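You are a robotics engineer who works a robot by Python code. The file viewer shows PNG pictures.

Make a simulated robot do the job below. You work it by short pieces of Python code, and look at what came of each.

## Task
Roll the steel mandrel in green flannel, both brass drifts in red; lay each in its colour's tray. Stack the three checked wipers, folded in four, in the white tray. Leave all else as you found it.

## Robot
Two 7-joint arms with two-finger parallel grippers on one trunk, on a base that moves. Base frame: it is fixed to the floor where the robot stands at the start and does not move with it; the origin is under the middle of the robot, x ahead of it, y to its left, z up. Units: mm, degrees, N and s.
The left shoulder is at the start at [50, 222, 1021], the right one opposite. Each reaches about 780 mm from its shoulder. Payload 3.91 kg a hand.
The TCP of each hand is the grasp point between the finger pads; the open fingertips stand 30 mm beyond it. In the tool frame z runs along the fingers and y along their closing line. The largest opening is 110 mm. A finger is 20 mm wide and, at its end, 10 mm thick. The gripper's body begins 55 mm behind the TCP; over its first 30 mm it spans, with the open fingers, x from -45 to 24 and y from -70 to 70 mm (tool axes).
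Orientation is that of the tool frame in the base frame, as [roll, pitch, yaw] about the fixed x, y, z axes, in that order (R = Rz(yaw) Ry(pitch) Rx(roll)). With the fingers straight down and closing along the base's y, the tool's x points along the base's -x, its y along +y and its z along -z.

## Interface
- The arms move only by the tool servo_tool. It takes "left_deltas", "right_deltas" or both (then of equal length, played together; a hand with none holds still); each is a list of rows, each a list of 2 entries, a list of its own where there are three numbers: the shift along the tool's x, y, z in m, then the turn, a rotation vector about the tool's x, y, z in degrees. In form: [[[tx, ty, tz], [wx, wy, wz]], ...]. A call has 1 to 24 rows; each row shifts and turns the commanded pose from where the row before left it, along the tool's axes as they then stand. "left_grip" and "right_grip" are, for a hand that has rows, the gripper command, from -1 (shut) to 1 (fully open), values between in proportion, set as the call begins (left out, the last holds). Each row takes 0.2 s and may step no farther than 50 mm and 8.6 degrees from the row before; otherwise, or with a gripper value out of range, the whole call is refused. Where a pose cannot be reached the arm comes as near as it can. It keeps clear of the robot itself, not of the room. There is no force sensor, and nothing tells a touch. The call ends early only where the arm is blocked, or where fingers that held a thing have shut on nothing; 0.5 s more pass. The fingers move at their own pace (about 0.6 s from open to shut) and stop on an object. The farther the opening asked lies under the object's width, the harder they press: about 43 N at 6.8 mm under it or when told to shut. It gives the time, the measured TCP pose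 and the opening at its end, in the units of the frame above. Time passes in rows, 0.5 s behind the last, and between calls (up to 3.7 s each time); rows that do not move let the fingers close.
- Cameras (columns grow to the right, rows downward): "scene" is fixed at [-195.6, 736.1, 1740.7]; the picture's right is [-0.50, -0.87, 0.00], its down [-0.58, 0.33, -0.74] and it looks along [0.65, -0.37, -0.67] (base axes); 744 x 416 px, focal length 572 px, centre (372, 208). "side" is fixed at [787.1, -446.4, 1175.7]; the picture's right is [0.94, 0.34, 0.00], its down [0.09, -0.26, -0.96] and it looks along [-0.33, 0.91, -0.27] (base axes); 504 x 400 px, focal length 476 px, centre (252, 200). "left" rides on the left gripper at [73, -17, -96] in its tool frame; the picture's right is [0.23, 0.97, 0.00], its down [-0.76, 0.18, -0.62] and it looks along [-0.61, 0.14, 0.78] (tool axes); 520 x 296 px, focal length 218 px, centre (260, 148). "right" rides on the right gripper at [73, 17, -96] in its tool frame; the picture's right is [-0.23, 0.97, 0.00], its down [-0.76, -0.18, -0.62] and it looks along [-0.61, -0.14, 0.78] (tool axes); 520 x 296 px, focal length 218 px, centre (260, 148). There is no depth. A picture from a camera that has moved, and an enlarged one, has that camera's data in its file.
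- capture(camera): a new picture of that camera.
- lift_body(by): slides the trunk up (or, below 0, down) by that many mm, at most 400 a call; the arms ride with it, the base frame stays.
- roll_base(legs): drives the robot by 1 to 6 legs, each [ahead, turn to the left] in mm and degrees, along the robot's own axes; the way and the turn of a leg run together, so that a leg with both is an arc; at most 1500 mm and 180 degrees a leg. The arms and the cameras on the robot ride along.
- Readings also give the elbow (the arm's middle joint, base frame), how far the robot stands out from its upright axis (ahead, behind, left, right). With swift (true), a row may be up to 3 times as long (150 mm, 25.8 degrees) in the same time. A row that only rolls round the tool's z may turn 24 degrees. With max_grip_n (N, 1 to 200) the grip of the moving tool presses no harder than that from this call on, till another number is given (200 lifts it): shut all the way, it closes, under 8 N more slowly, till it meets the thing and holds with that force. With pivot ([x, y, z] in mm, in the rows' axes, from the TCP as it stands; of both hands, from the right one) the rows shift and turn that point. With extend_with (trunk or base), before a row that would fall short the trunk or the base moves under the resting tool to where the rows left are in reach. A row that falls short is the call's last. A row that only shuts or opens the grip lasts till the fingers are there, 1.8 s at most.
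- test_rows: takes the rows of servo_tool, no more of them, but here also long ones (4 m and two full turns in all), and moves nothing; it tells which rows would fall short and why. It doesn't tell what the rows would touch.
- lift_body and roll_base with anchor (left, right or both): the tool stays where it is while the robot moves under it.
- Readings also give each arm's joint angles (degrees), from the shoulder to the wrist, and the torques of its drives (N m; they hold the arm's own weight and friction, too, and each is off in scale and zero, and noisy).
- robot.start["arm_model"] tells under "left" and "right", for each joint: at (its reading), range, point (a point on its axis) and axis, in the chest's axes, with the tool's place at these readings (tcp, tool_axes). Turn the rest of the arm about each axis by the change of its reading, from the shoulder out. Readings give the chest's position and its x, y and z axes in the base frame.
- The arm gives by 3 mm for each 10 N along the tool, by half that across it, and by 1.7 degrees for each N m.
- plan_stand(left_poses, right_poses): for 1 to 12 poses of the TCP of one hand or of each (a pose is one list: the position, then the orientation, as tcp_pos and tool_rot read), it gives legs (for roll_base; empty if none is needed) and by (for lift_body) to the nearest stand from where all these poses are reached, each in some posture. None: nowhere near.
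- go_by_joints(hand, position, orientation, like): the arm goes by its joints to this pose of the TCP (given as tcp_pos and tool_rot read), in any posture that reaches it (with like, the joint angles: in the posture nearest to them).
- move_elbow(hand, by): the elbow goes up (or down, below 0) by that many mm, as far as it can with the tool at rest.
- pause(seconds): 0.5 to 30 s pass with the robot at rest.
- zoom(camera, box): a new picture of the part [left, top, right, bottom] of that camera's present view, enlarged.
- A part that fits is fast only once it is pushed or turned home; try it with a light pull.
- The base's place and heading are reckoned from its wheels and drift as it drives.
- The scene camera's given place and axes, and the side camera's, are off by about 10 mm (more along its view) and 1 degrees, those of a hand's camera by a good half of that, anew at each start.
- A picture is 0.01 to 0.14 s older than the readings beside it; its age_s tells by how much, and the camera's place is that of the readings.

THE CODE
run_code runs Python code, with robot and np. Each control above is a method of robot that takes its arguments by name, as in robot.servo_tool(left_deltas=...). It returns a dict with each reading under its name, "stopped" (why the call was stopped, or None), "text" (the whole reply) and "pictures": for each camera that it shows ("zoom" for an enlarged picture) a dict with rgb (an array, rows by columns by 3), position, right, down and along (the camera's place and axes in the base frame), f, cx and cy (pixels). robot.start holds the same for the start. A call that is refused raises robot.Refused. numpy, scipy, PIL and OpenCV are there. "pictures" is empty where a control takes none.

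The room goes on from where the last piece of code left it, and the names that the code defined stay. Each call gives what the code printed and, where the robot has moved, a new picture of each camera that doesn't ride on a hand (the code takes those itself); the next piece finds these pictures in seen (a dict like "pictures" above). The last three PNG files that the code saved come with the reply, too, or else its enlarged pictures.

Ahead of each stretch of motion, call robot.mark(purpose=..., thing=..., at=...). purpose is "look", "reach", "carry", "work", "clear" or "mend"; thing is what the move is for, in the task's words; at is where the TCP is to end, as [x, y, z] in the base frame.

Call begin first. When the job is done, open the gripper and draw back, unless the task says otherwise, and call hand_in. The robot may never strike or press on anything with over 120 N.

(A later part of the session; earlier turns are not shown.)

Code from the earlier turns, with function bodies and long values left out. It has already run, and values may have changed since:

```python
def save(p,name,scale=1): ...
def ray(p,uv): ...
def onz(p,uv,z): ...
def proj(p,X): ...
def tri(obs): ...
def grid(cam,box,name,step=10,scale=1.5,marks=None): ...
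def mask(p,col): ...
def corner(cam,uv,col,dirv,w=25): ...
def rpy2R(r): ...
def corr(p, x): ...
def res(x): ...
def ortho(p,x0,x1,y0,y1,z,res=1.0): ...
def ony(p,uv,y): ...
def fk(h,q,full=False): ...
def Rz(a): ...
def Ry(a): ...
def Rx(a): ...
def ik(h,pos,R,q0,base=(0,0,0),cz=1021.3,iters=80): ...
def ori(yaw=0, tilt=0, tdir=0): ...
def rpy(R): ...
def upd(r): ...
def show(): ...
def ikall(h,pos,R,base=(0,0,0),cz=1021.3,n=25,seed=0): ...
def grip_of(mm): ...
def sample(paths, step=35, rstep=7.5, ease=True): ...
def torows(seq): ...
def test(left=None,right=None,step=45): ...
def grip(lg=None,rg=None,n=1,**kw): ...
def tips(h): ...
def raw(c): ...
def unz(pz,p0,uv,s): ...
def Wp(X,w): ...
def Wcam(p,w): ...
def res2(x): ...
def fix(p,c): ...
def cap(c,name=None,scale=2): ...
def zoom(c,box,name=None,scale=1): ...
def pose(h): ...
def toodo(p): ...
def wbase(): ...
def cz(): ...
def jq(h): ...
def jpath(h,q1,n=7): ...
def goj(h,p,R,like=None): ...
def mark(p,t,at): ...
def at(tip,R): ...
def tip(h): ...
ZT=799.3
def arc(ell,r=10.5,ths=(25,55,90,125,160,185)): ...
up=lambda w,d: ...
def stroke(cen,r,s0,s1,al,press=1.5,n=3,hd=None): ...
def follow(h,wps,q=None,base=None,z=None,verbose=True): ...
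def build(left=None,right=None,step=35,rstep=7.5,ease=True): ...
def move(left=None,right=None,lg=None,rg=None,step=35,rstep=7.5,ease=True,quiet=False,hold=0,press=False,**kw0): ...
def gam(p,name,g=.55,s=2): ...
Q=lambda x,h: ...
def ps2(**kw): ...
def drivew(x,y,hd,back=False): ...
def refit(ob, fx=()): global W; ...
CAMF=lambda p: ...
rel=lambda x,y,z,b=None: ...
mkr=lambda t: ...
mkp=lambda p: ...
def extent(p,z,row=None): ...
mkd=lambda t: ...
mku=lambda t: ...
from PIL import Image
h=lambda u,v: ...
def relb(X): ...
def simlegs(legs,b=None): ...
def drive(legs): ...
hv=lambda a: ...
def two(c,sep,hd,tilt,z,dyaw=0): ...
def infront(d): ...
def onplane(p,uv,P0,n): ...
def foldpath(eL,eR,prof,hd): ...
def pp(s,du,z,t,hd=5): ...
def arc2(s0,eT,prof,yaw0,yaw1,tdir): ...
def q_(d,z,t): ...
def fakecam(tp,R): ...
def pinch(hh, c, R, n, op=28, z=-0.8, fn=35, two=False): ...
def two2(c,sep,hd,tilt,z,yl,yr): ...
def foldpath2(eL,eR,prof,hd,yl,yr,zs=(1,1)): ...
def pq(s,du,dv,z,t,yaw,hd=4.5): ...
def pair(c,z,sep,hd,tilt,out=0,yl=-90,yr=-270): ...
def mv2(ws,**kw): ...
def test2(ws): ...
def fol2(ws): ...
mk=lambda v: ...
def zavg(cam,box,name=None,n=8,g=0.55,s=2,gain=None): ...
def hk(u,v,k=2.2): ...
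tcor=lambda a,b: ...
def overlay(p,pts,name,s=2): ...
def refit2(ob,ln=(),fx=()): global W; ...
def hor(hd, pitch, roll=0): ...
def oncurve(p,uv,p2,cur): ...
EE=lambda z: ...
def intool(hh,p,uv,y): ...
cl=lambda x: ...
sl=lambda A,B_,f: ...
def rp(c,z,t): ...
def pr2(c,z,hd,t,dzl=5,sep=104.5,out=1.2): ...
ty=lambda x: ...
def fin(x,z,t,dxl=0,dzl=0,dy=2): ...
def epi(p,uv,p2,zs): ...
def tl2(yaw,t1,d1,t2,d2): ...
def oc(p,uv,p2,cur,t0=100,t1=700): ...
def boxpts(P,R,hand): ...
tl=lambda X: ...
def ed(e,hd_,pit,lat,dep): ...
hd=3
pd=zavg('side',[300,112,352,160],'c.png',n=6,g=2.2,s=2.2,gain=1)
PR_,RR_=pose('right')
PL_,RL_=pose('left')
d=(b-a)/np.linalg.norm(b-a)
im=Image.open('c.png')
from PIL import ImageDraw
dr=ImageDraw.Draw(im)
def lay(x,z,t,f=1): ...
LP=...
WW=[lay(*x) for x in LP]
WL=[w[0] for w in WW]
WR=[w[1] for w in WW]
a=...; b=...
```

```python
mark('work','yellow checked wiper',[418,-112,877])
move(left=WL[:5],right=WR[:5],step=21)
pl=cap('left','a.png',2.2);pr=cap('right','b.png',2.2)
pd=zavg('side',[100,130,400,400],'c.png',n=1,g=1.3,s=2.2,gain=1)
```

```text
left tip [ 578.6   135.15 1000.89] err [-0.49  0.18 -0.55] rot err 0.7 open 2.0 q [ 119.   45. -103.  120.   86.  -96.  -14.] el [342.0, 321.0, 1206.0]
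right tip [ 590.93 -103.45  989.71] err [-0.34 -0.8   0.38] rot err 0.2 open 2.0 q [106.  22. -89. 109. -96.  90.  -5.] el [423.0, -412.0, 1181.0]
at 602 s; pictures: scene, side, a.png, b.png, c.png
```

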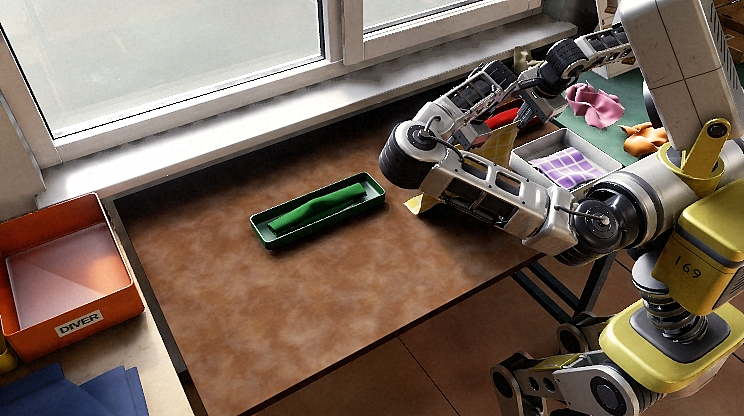

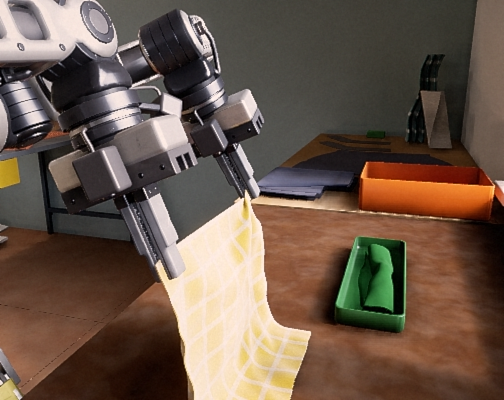

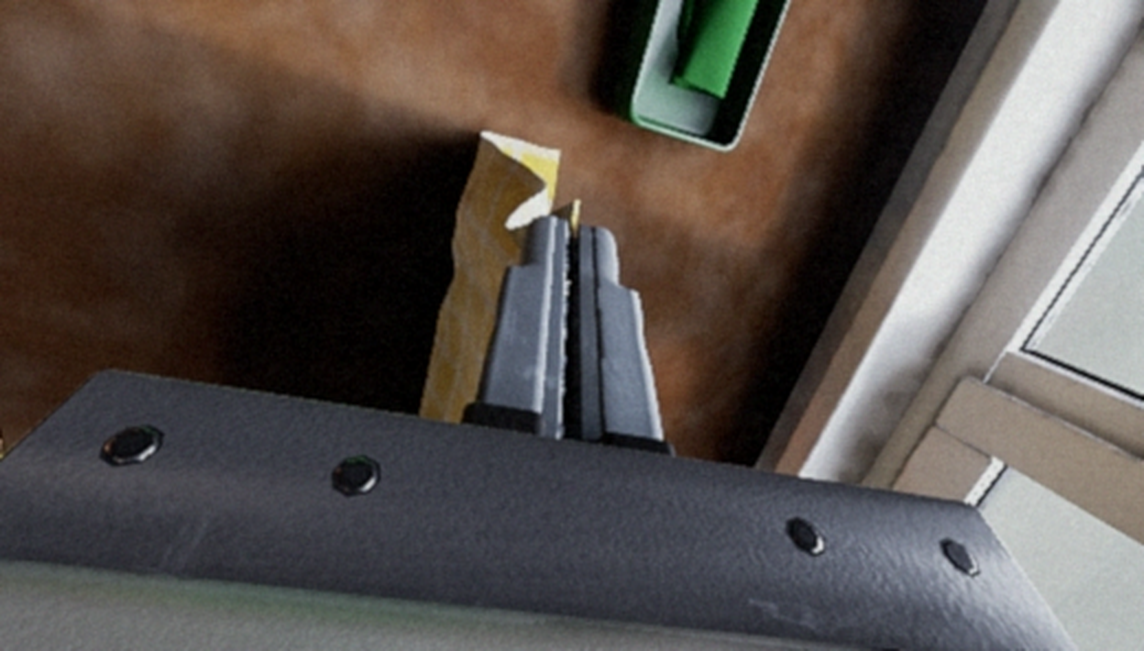

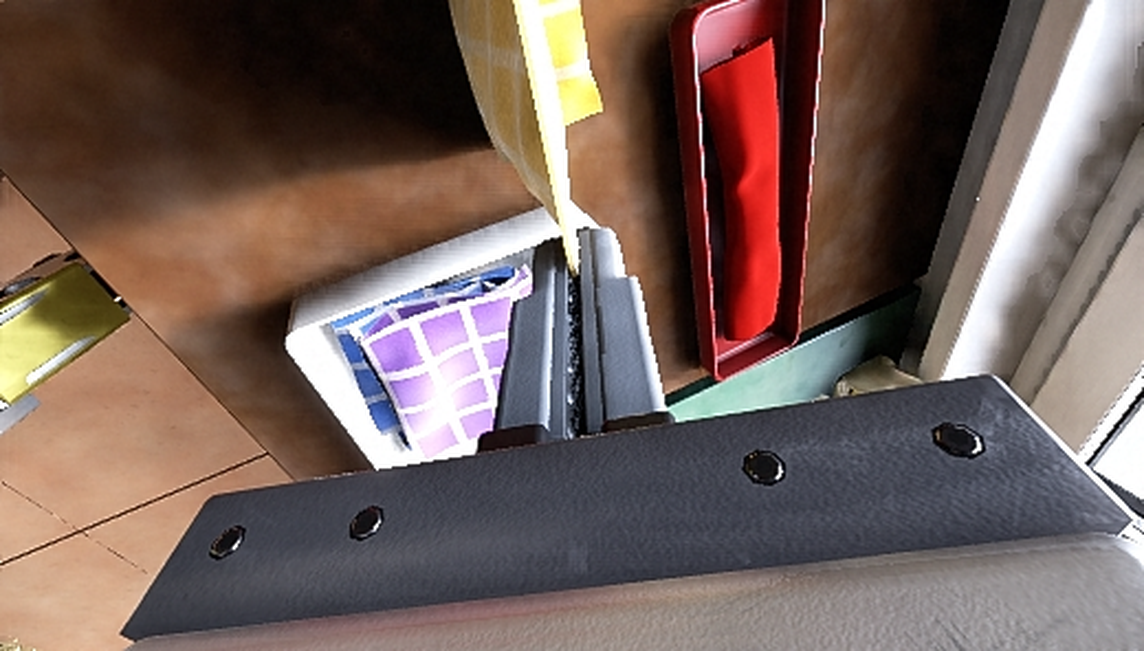

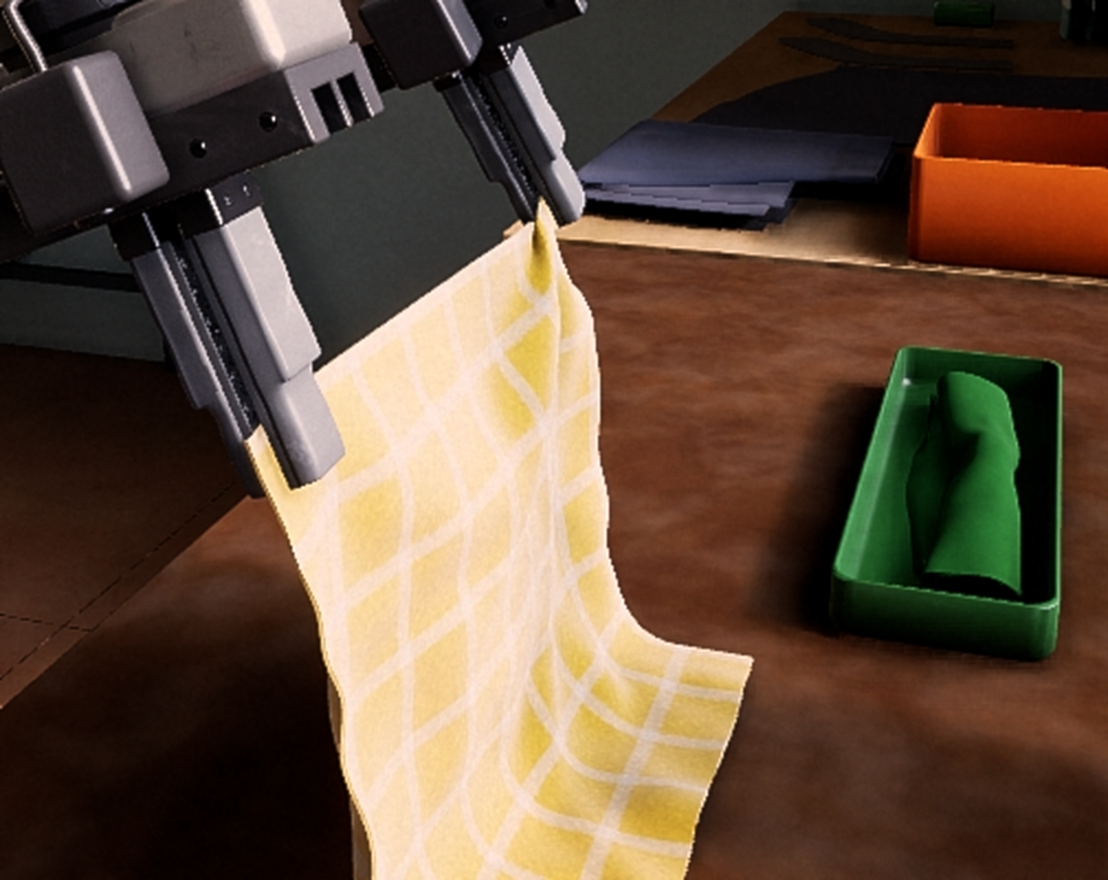

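```python
print(onz(pl,hk(560,150),ZT+3),onz(pr,hk(603,112),ZT+3),onz(pd,hk(753,657),ZT+3))
move(left=WL[5:],right=WR[5:],step=21)
pl=cap('left','a.png',2.2);pr=cap('right','b.png',2.2)
pd=zavg('side',[20,180,380,400],'c.png',n=1,g=1.3,s=2.2,gain=1)
```

```text
[660.7  156.98 802.3 ] [ 686.42 -112.66  802.3 ] [663.86 153.63 802.3 ]
left tip [405.94 125.76 890.58] err [ 0.2  -0.19  1.25] rot err 0.2 open 2.0 q [ 108.   48. -109.  138.  100.  -94.   -1.] el [349.0, 332.0, 1163.0]
right tip [ 417.61 -112.49  878.08] err [-0.51 -0.71  0.76] rot err 0.2 open 2.0 q [ 91.  21. -92. 125. -84.  87.  10.] el [434.0, -410.0, 1106.0]
at 605 s; pictures: scene, side, a.png, b.png, c.png
```

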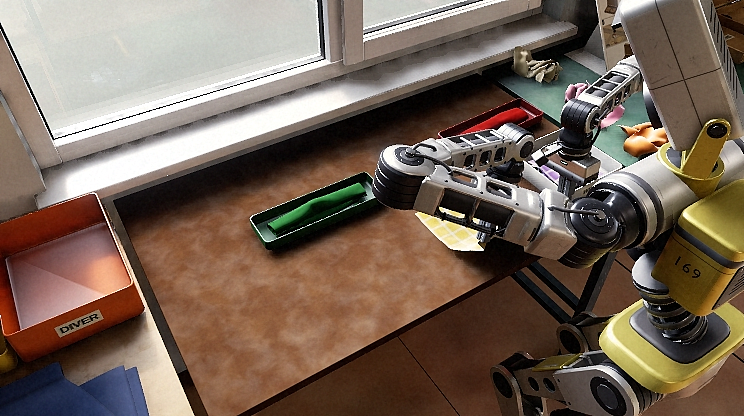

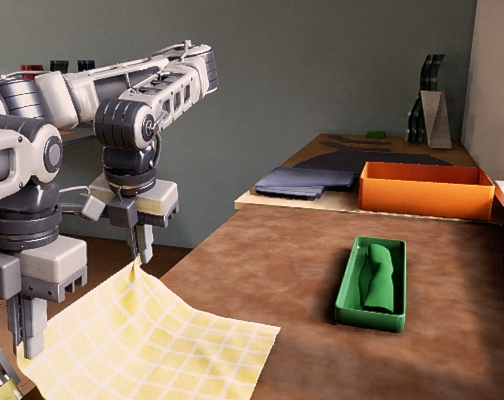

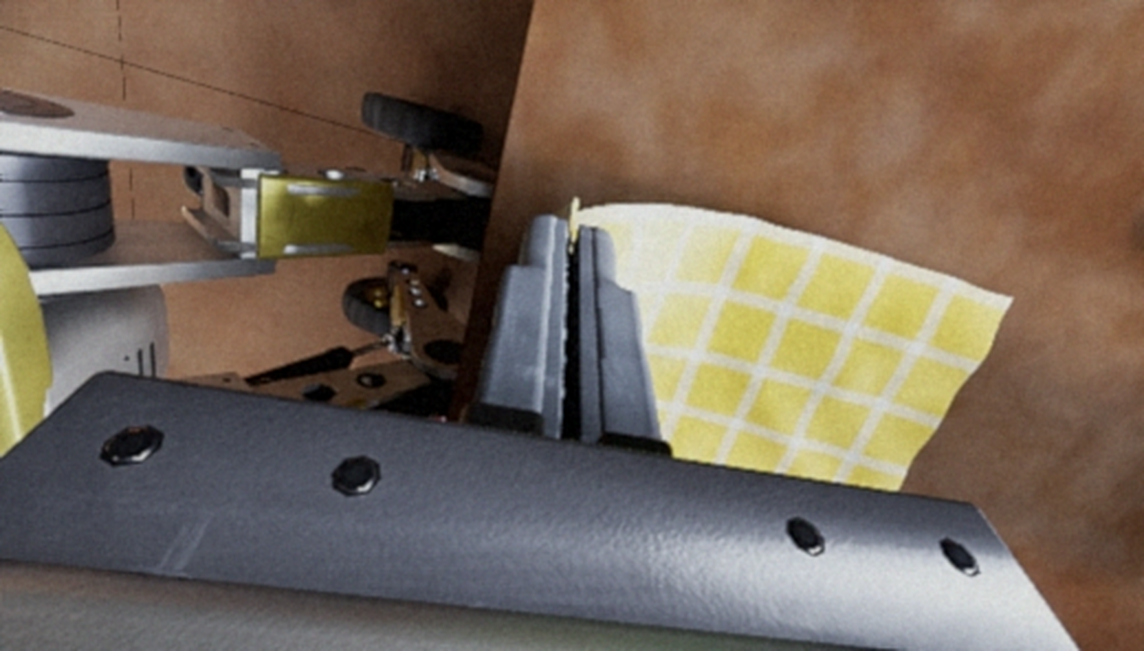

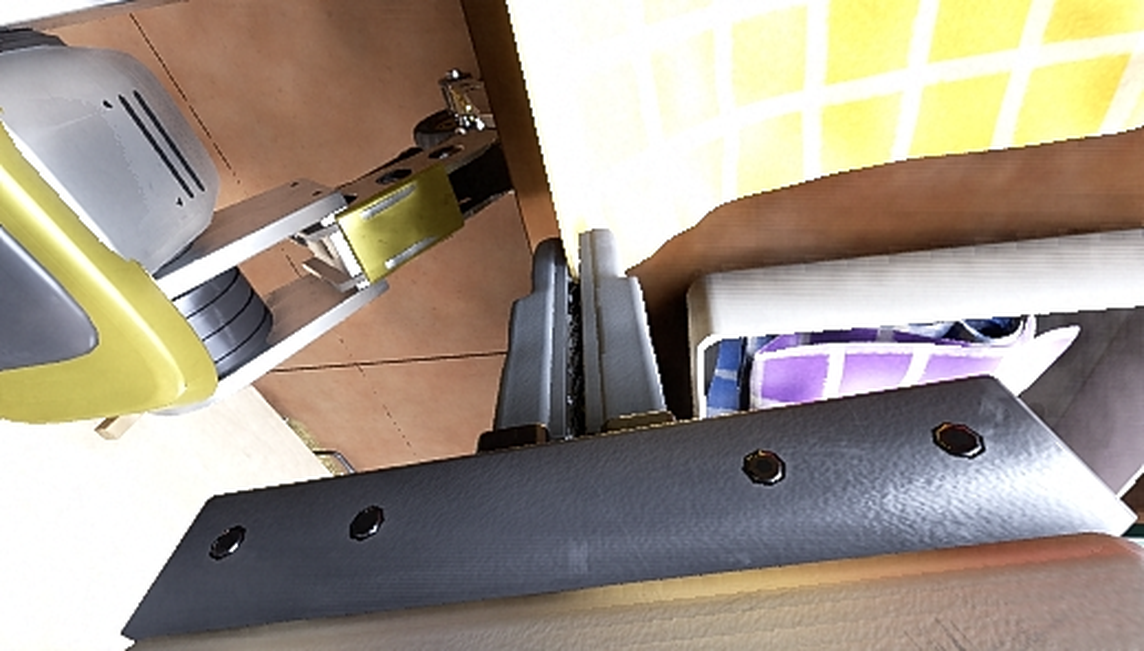

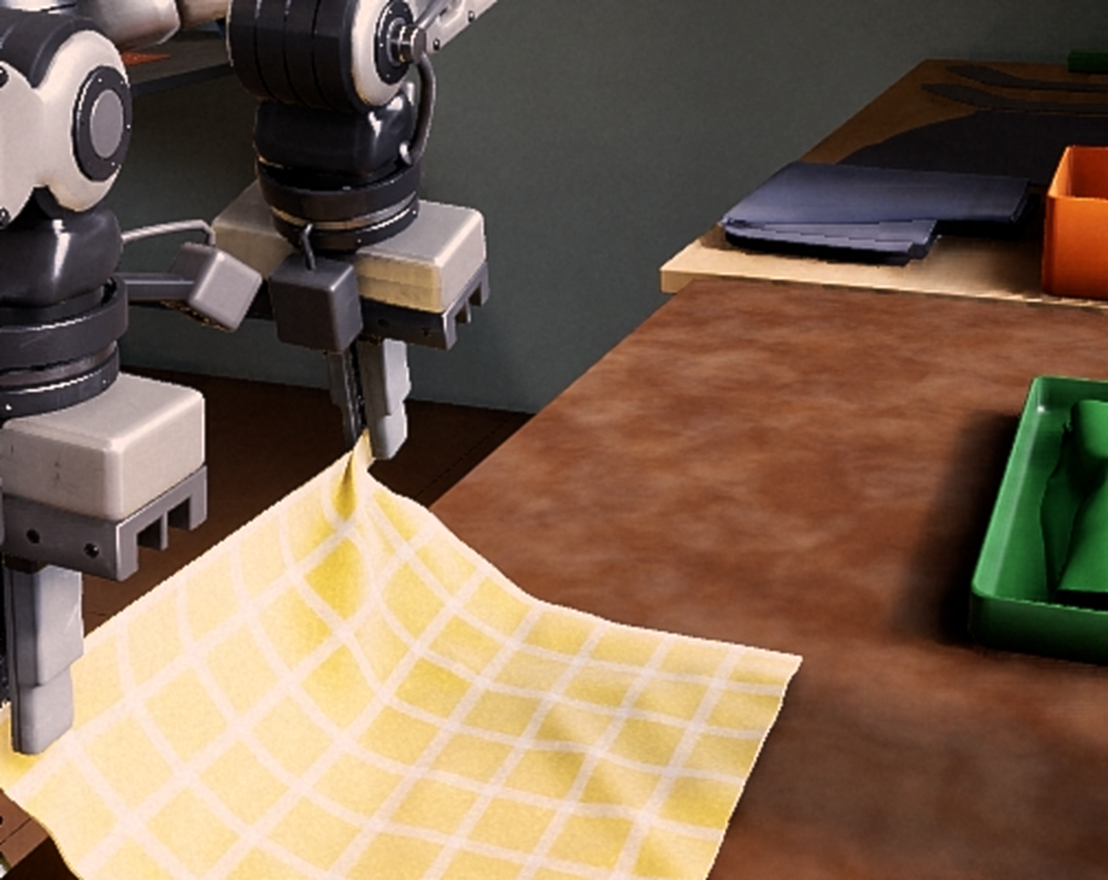

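```python
z0=ZT+3
print('L far',onz(pl,hk(1012,298),z0),onz(pd,hk(802,657),z0))
print('L edge',[onz(pl,hk(*x),z0).round(0) for x in [(952,279),(890,258),(825,237),(755,218)]])
print('far edge L',[onz(pl,hk(*x),z0).round(0) for x in [(978,367),(935,430),(902,490)]])
print('far edge side',[onz(pd,hk(*x),z0).round(0) for x in [(785,692),(768,735),(750,780),(728,832),(708,878)]])
print('R edge',[onz(pr,hk(*x),z0).round(0) for x in [(820,178),(905,158),(998,149),(1110,133)]])
pr3=zavg('right',[340,0,520,100],'b.png',n=2,g=2.0,s=2.2,gain=1)
ps=zavg('scene',[400,120,600,260],'a.png',n=3,g=0.8,s=1.6)
print(tip('left'),tip('right'))
```

```text
L far [614.09 152.04 802.3 ] [619.27 149.32 802.3 ]
L edge [array([583., 151., 802.]), array([551., 151., 802.]), array([518., 151., 802.]), array([484., 148., 802.])]
far edge L [array([621., 116., 802.]), array([622.,  77., 802.]), array([628.,  37., 802.])]
far edge side [array([620., 118., 802.]), array([623.,  83., 802.]), array([626.,  50., 802.]), array([628.,  16., 802.]), array([630., -12., 802.])]
R edge [array([ 510., -126.,  802.]), array([ 540., -121.,  802.]), array([ 573., -121.,  802.]), array([ 608., -119.,  802.])]
[405.94 125.76 890.58] [ 417.61 -112.49  878.08]
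at 605 s; pictures: b.png, a.png
```

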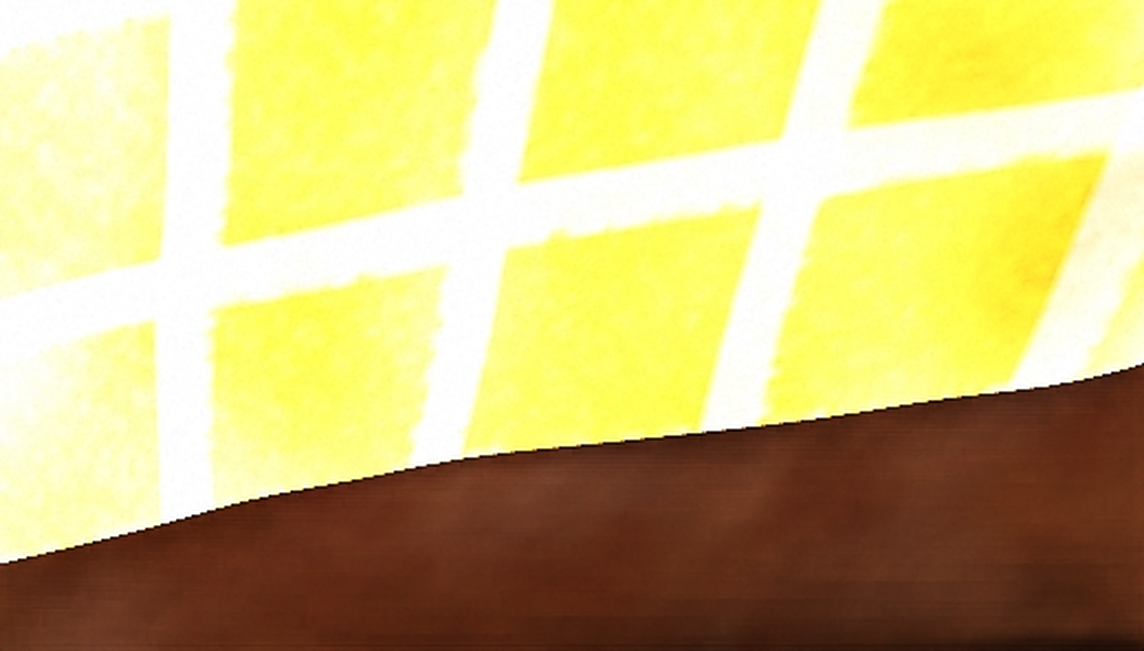

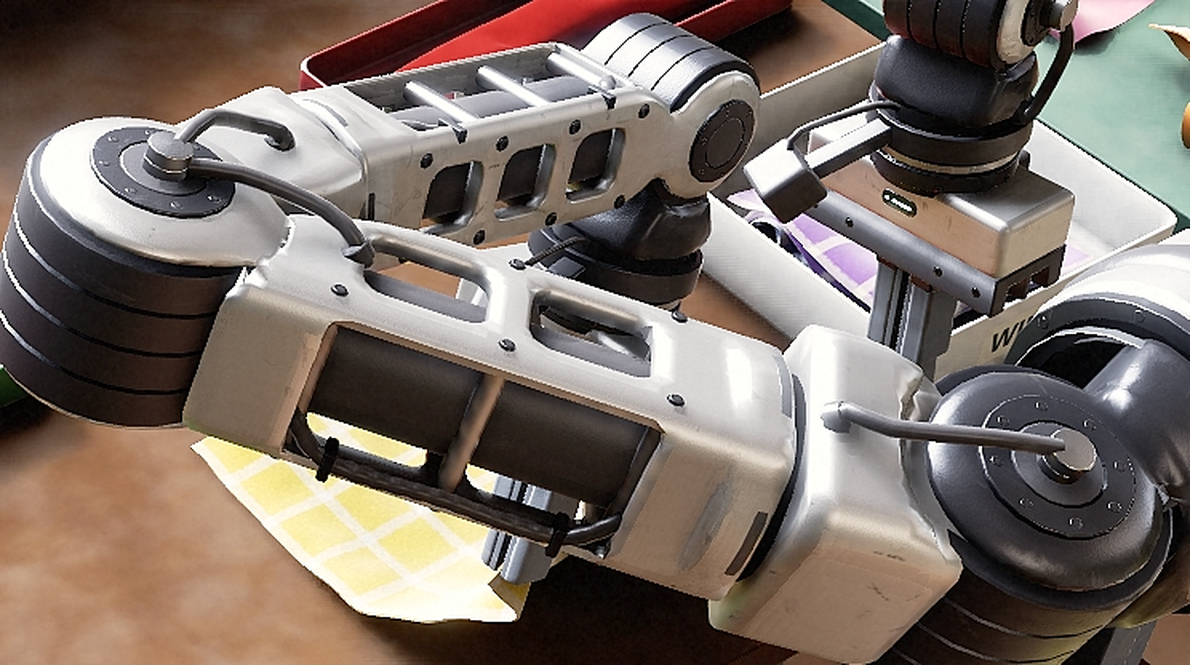

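```python
hd=3.5
eL=np.array([605.5,136.8,0]);eR=np.array([611.5,-102.2,0])
prof=[(.2,100,-6),(.45,106,-9),(.68,88,-14),(.86,53,-18),(.96,25,-21),(1,12,-22)]
WL,WR=foldpath2(eL,eR,prof,hd,lambda f:-88,lambda f:-88,zs=(1.1,1))
WL=[at(p+30*R[:,2]+[0,0,2],R@Ry(a)) for (p,R),a in zip(WL,(17,18,19,20,20,20))]
for a,b in zip(WL,WR):
    A=boxpts(*a,'left');B=boxpts(*b,'right');ta=a[0]+30*a[1][:,2];tb=b[0]+30*b[1][:,2]
    print(ta.round(0),tb.round(0),np.linalg.norm(ta-tb).round(1),round(np.linalg.norm(A[:,None]-B[None],axis=2).min()))
follow('left',WL);follow('right',WR)
test(left=WL,right=WR)
```

```text
[446. 128. 910.] [ 456. -110.  899.] 238.9 70
[496. 131. 917.] [ 505. -108.  905.] 239.0 68
[542. 133. 897.] [ 549. -105.  887.] 239.1 67
[578. 135. 858.] [ 584. -104.  852.] 239.1 67
[598. 136. 828.] [ 604. -103.  824.] 239.1 67
[606. 137. 813.] [ 612. -102.  811.] 239.1 68
   [450. 119. 939.] [ 111.   46. -109.  129.  103.  -96.   -8.] 0.1 [ 393.  337. 1174.]
   [501. 122. 945.] [ 110.   41. -109.  115.  104.  -99.  -18.] 0.1 [ 409.  320. 1176.]
   [549. 124. 924.] [ 105.   35. -111.   99.  104. -100.  -29.] 0.2 [ 434.  293. 1162.]
   [587. 126. 885.] [  99.   28. -113.   84.  103. -100.  -38.] 0.2 [ 456.  264. 1136.]
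   [609. 127. 854.] [  94.   24. -113.   73.  102. -100.  -44.] 0.1 [ 469.  242. 1113.]
   [617. 127. 839.] [  92.   21. -114.   67.  102.  -99.  -47.] 0.0 [ 473.  231. 1102.]
   [ 460. -110.  929.] [ 94.  22. -90. 117. -80.  89.   2.] 0.1 [ 499. -397. 1119.]
   [ 510. -108.  935.] [ 94.  21. -90. 105. -78.  92.  -9.] 0.2 [ 500. -392. 1119.]
   [ 557. -105.  916.] [ 91.  17. -91.  89. -76.  94. -21.] 0.2 [ 505. -374. 1106.]
   [ 594. -103.  881.] [ 87.  13. -93.  74. -76.  94. -31.] 0.2 [ 508. -349. 1085.]
   [ 614. -102.  852.] [ 84.   8. -94.  62. -76.  95. -39.] 0.2 [ 509. -325. 1068.]
   [ 623. -102.  839.] [ 82.   6. -95.  56. -76.  95. -43.] 0.1 [ 508. -313. 1061.]
every row is in reach
at 605 s; pictures: scene, side
```

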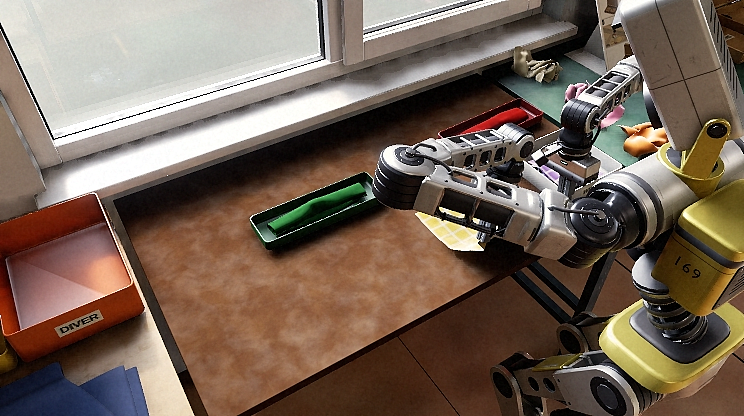

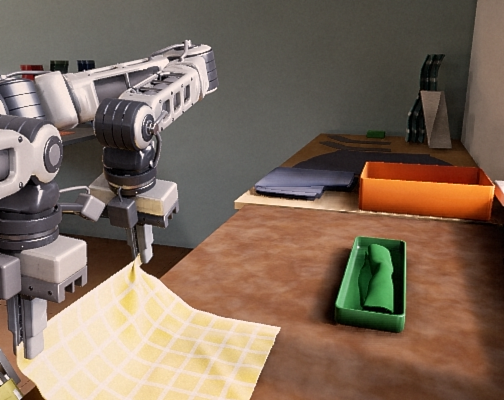

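```python
mark('work','yellow checked wiper',[611,-102,811])
move(left=WL[:5],right=WR[:5],step=21)
pl=zavg('left',[120,20,420,190],'a.png',n=2,g=1.0,s=2.2);pr=zavg('right',[120,20,420,190],'b.png',n=2,g=1.3,s=2.2)
pd=zavg('side',[90,250,320,400],'c.png',n=1,g=1.3,s=2.2,gain=1)
```

```text
left tip [596.7  135.77 826.91] err [-0.65 -0.4  -0.79] rot err 0.5 open 2.0 q [  93.   24. -112.   72.  101. -100.  -44.] el [424.0, 227.0, 1110.0]
right tip [ 602.98 -102.65  823.69] err [-0.77 -0.01 -0.61] rot err 0.1 open 2.0 q [ 83.   8. -93.  62. -77.  96. -39.] el [445.0, -342.0, 1066.0]
at 608 s; pictures: scene, side, a.png, b.png, c.png
```

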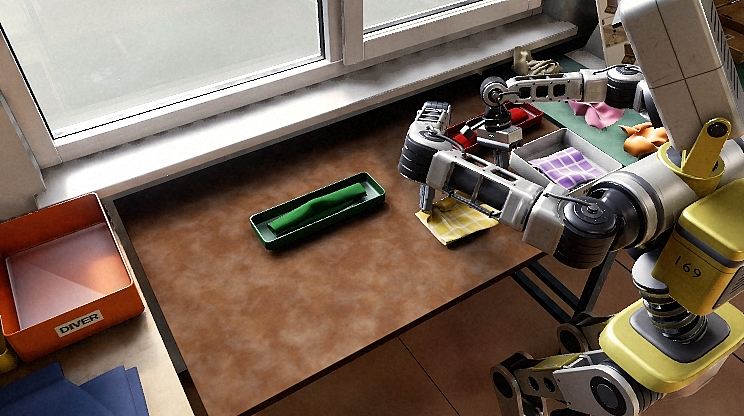

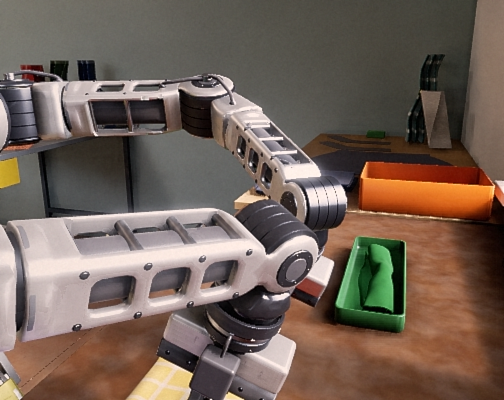

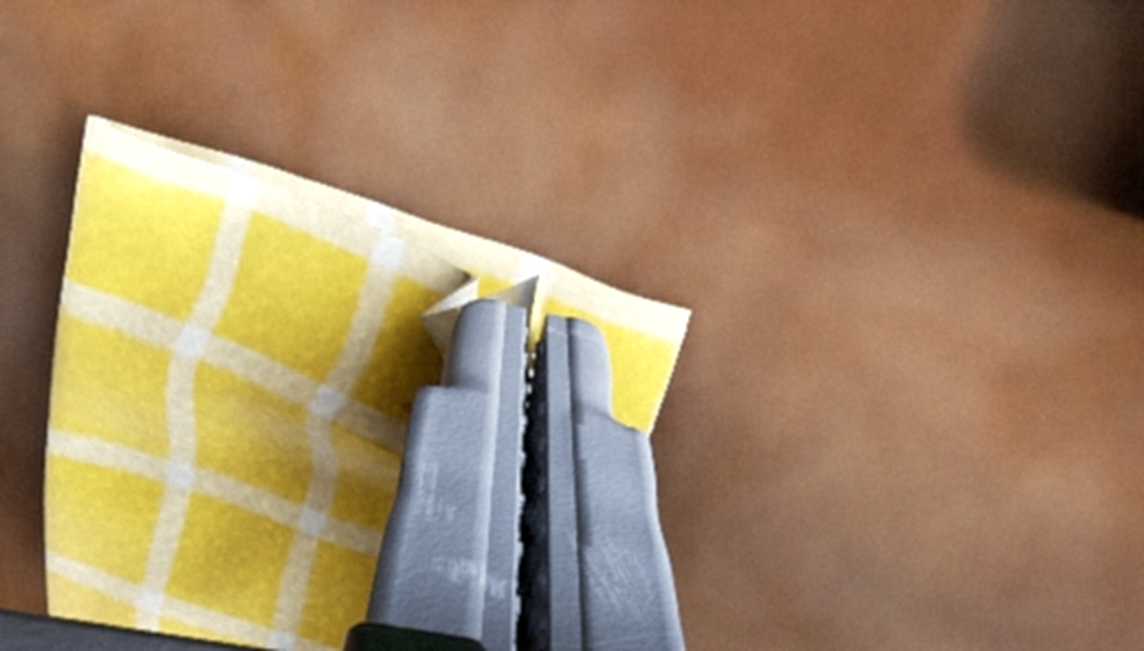

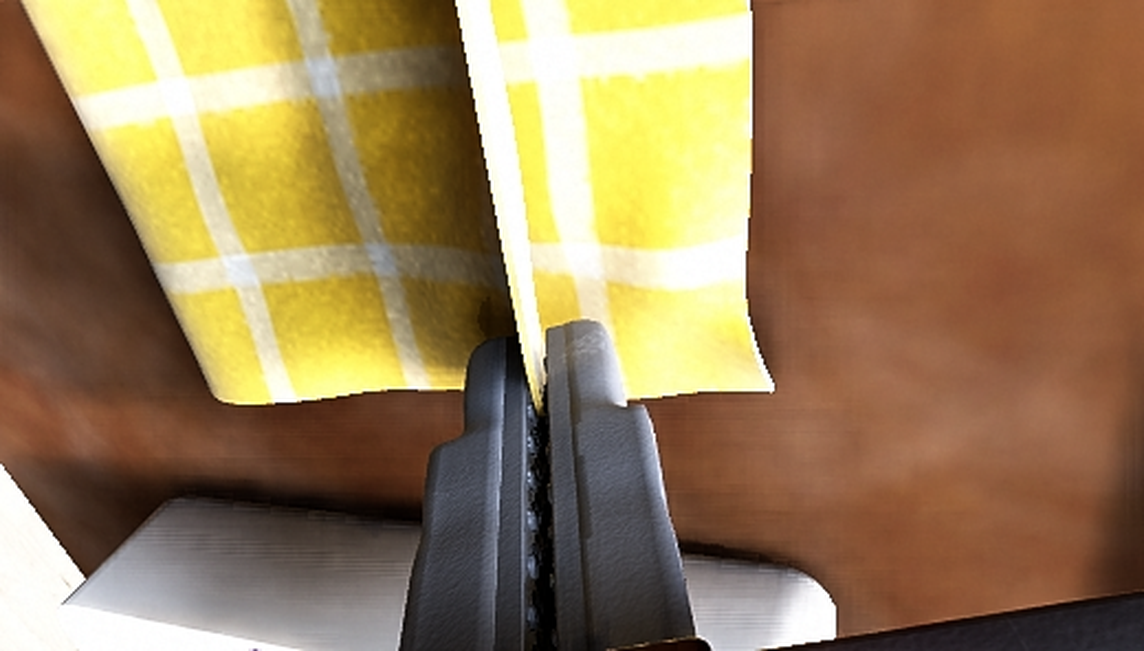

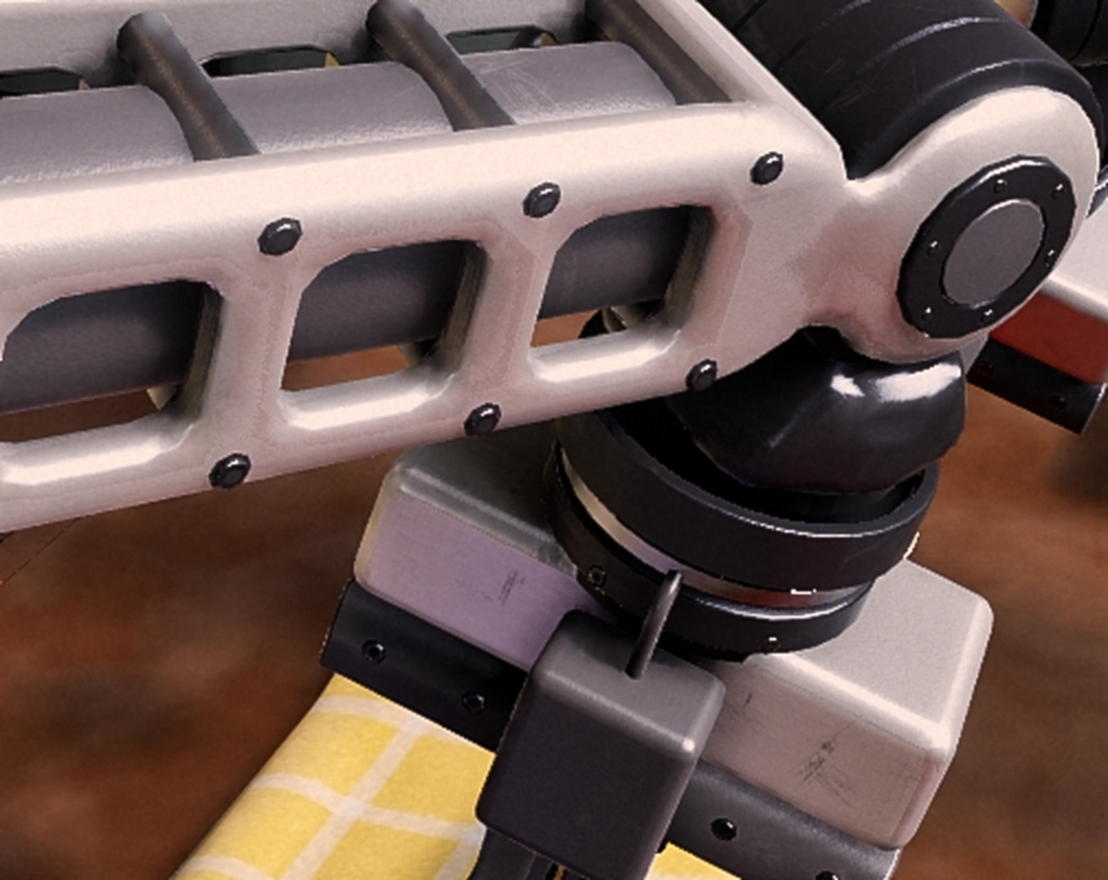

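```python
z0=ZT+2.5
for nm,uv,zs in (('corner',(690,310),(2.5,6)),('low30',(535,257),(2.5,)),('low64',(380,205),(2.5,)),('low98',(243,158),(2.5,)),('up72',(385,245),(6,10,14)),('up106',(238,190),(6,10,14)),('crease',(88,118),(6,10)),('up72/38',(323,402),(6,10)),('up106/38',(190,343),(6,10))):
    print('L',nm,[onz(pl,hk(*uv),ZT+z).round(1)[:2] for z in zs])
for nm,uv,zs in (('corner',(773,390),(2.5,8)),('edge30',(747,260),(2.5,)),('edge64',(752,40),(2.5,)),('low30/30',(585,258),(2.5,)),('low30/64',(552,60),(2.5,)),('up72',(418,388),(6,10,14)),('up106',(282,402),(6,10,14)),('crease',(222,402),(6,10)),('up72/30',(380,258),(6,10,14)),('up106/30',(238,270),(6,10,14))):
    print('R',nm,[onz(pr,hk(*uv),ZT+z).round(1)[:2] for z in zs])
ps=zavg('scene',[405,185,505,255],'a.png',n=4,g=0.9,s=1.6)
```

```text
L corner [array([617.5, 152.1]), array([617.8, 152.4])]
L low30 [array([586.1, 151.6])]
L low64 [array([552.3, 150.9])]
L low98 [array([520. , 150.3])]
L up72 [array([557.2, 144.3]), array([559.1, 144.7]), array([561.1, 145.2])]
L up106 [array([522.7, 144.3]), array([525.6, 144.8]), array([528.4, 145.3])]
L crease [array([484.1, 147.4]), array([488. , 147.9])]
L up72/38 [array([552.3, 109.1]), array([554.3, 110.5])]
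L up106/38 [array([518.2, 109.8]), array([521.1, 111.1])]
R corner [array([ 640. , -115.4]), array([ 640.6, -111.7])]
R edge30 [array([634.5, -89.5])]
R edge64 [array([634.3, -55.7])]
R low30/30 [array([605.4, -90. ])]
R low30/64 [array([603.3, -56.7])]
R up72 [array([ 564.9, -120. ]), array([ 567.6, -117.1]), array([ 570.4, -114.2])]
R up106 [array([ 525.4, -127.9]), array([ 529.3, -124.8]), array([ 533.3, -121.6])]
R crease [array([ 506.2, -130. ]), array([ 510.7, -126.8])]
R up72/30 [array([564.1, -89.6]), array([566.9, -87.6]), array([569.6, -85.7])]
R up106/30 [array([527.6, -93.4]), array([531.5, -91.3]), array([535.4, -89.2])]
at 608 s; pictures: a.png
```

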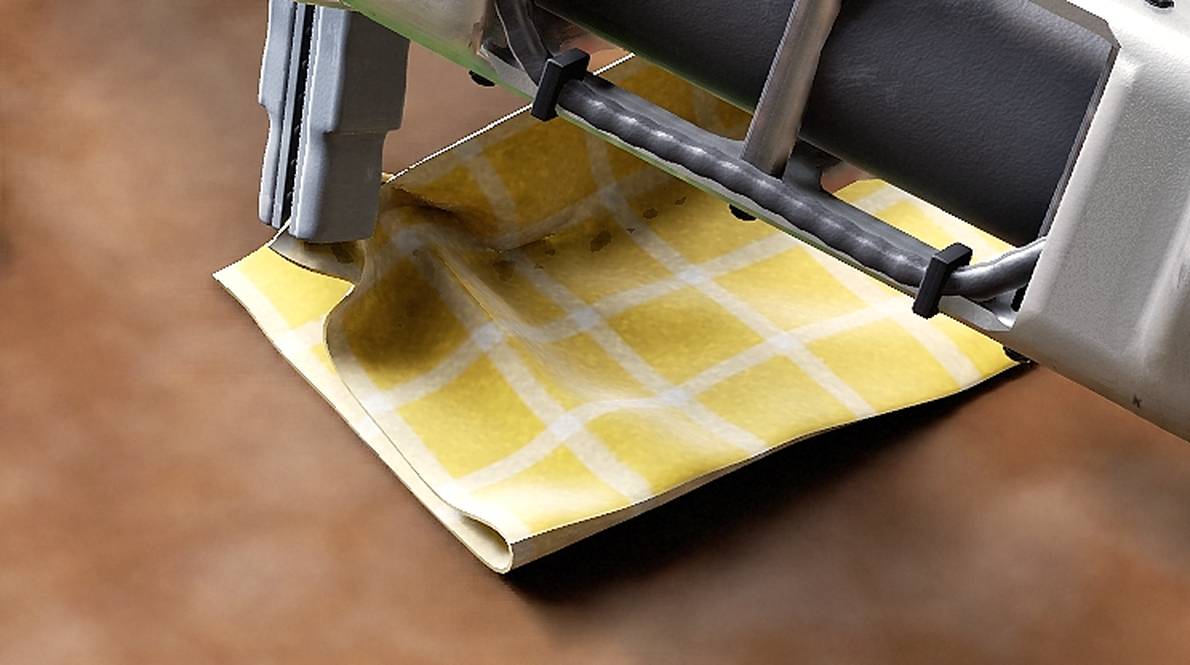

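```python
sL=np.array([609.5,137.3,0]);sR=np.array([612,-102.4,0])
def pqL(du,dv,z,t,a):
    p,R=pq(sL,du,dv,z,t,-88,hd);return at(p+30*R[:,2],R@Ry(a))
move(left=[pqL(0,0,14.5,-23,23)],right=[pq(sR,0,0,12,-22,-88,hd)],step=10)
pl=zavg('left',[120,20,420,190],'a.png',n=2,g=1.0,s=2.2);pr=zavg('right',[120,20,420,190],'b.png',n=2,g=1.3,s=2.2)
ps=zavg('scene',[405,185,505,255],'c.png',n=4,g=0.9,s=1.6)
```

```text
left tip [609.16 137.34 813.86] err [-0.44  0.12  0.14] rot err 0.4 open 2.0 q [  90.   19. -114.   64.  100. -102.  -49.] el [432.0, 203.0, 1098.0]
right tip [ 612.68 -101.91  811.28] err [ 0.67  0.69 -0.02] rot err 0.5 open 2.0 q [ 82.   5. -94.  55. -78.  96. -43.] el [444.0, -327.0, 1059.0]
at 609 s; pictures: scene, side, a.png, b.png, c.png
```

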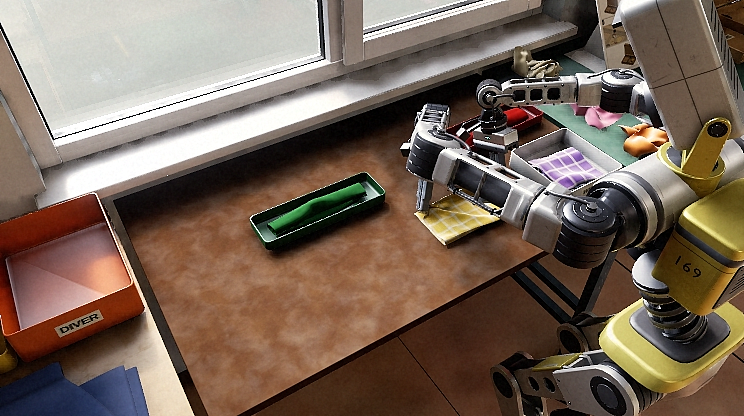

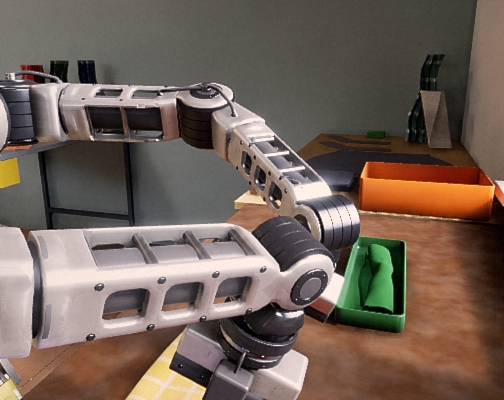

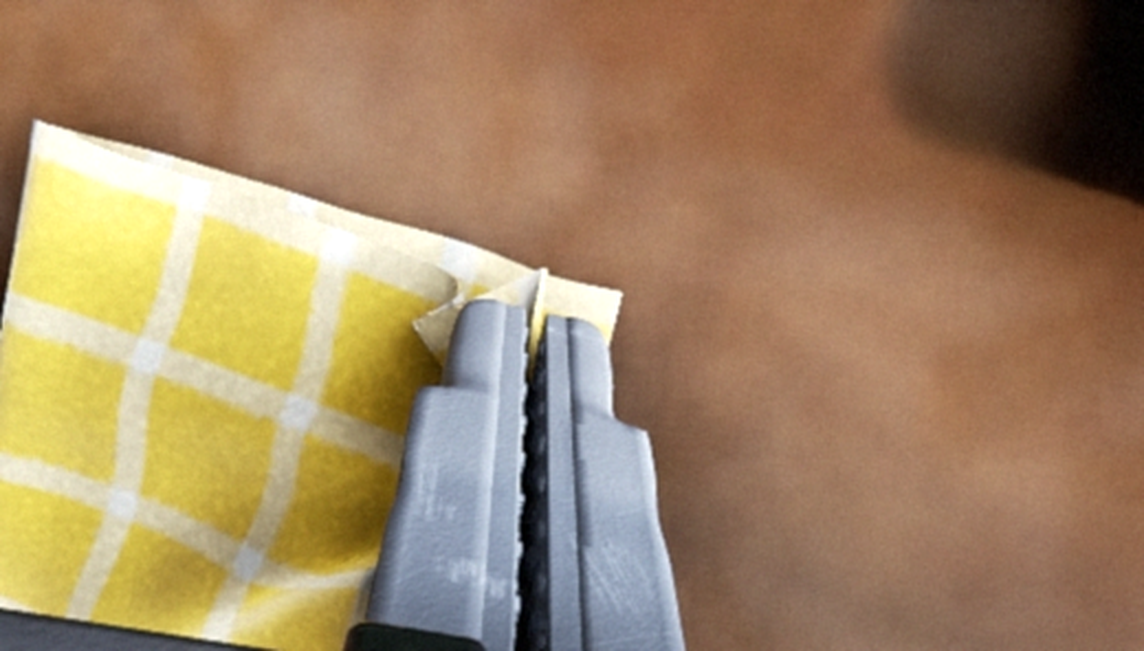

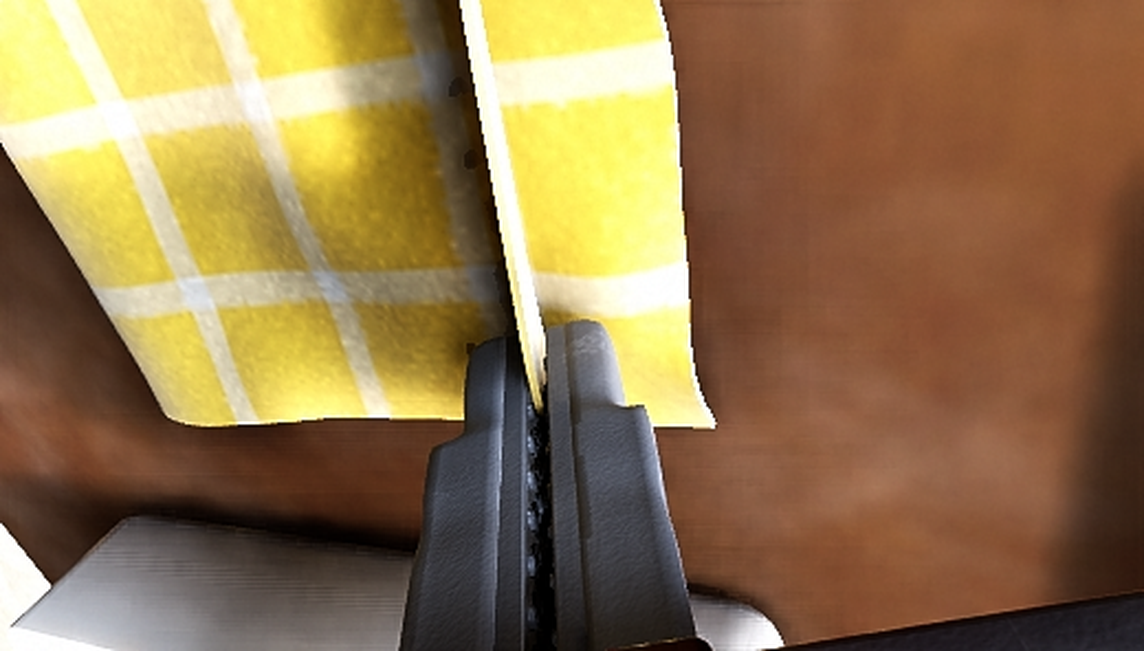

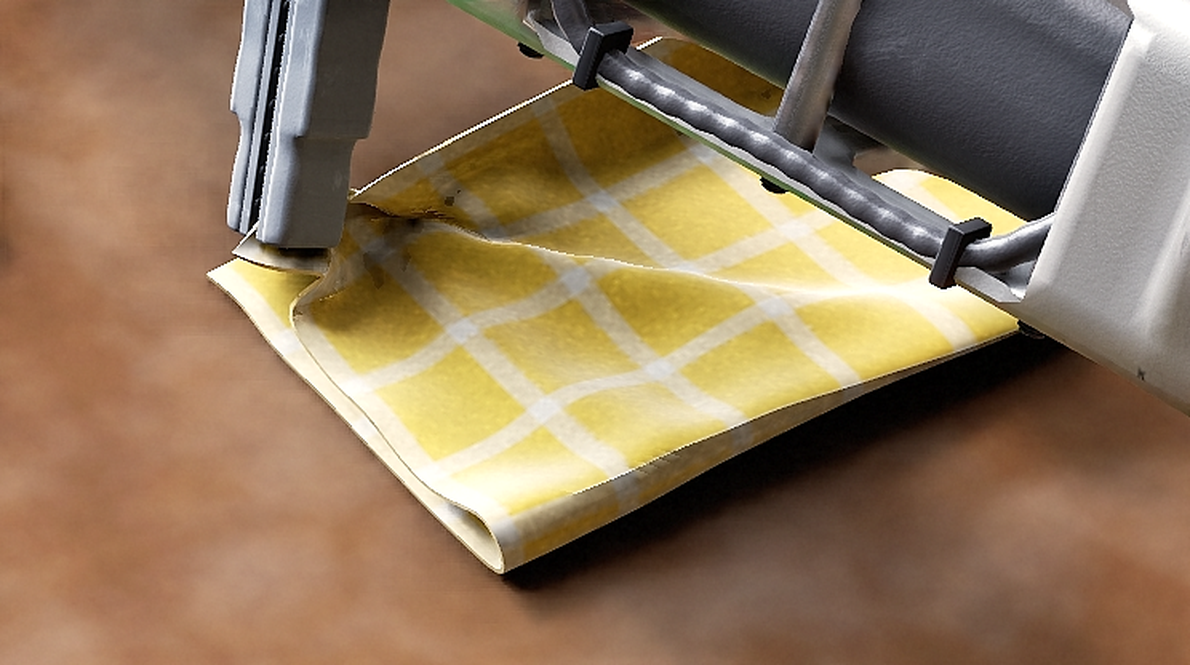

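```python
mark('clear','yellow checked wiper',[646,-100,857])
grip(15,15,max_grip_n=200)
WL=[pqL(14,3,14,-22,21),pqL(30,6,24,-18,15),pqL(34,4,58,-10,6)]
WR=[pq(sR,14,0,13,-22,-88,hd),pq(sR,30,0,24,-18,-88,hd),pq(sR,34,0,58,-10,-90,hd)]
move(left=WL,right=WR,step=16)
pl=zavg('left',[40,20,400,224],'a.png',n=2,g=1.0,s=2.2);pr=zavg('right',[40,0,400,204],'b.png',n=2,g=1.3,s=2.2)
ps=zavg('scene',[405,185,505,255],'c.png',n=4,g=0.9,s=1.6)
```

```text
open 15.0 15.0 None
left tip [643.01 143.39 857.71] err [-0.31  0.09  0.44] rot err 0.3 open 15.0 q [  97.   32. -107.   75.  102.  -90.  -47.] el [404.0, 268.0, 1126.0]
right tip [ 645.88 -100.57  857.54] err [-0.17 -0.19  0.26] rot err 0.2 open 15.0 q [ 89.   9. -93.  63. -82.  92. -36.] el [447.0, -345.0, 1092.0]
at 611 s; pictures: scene, side, a.png, b.png, c.png
```

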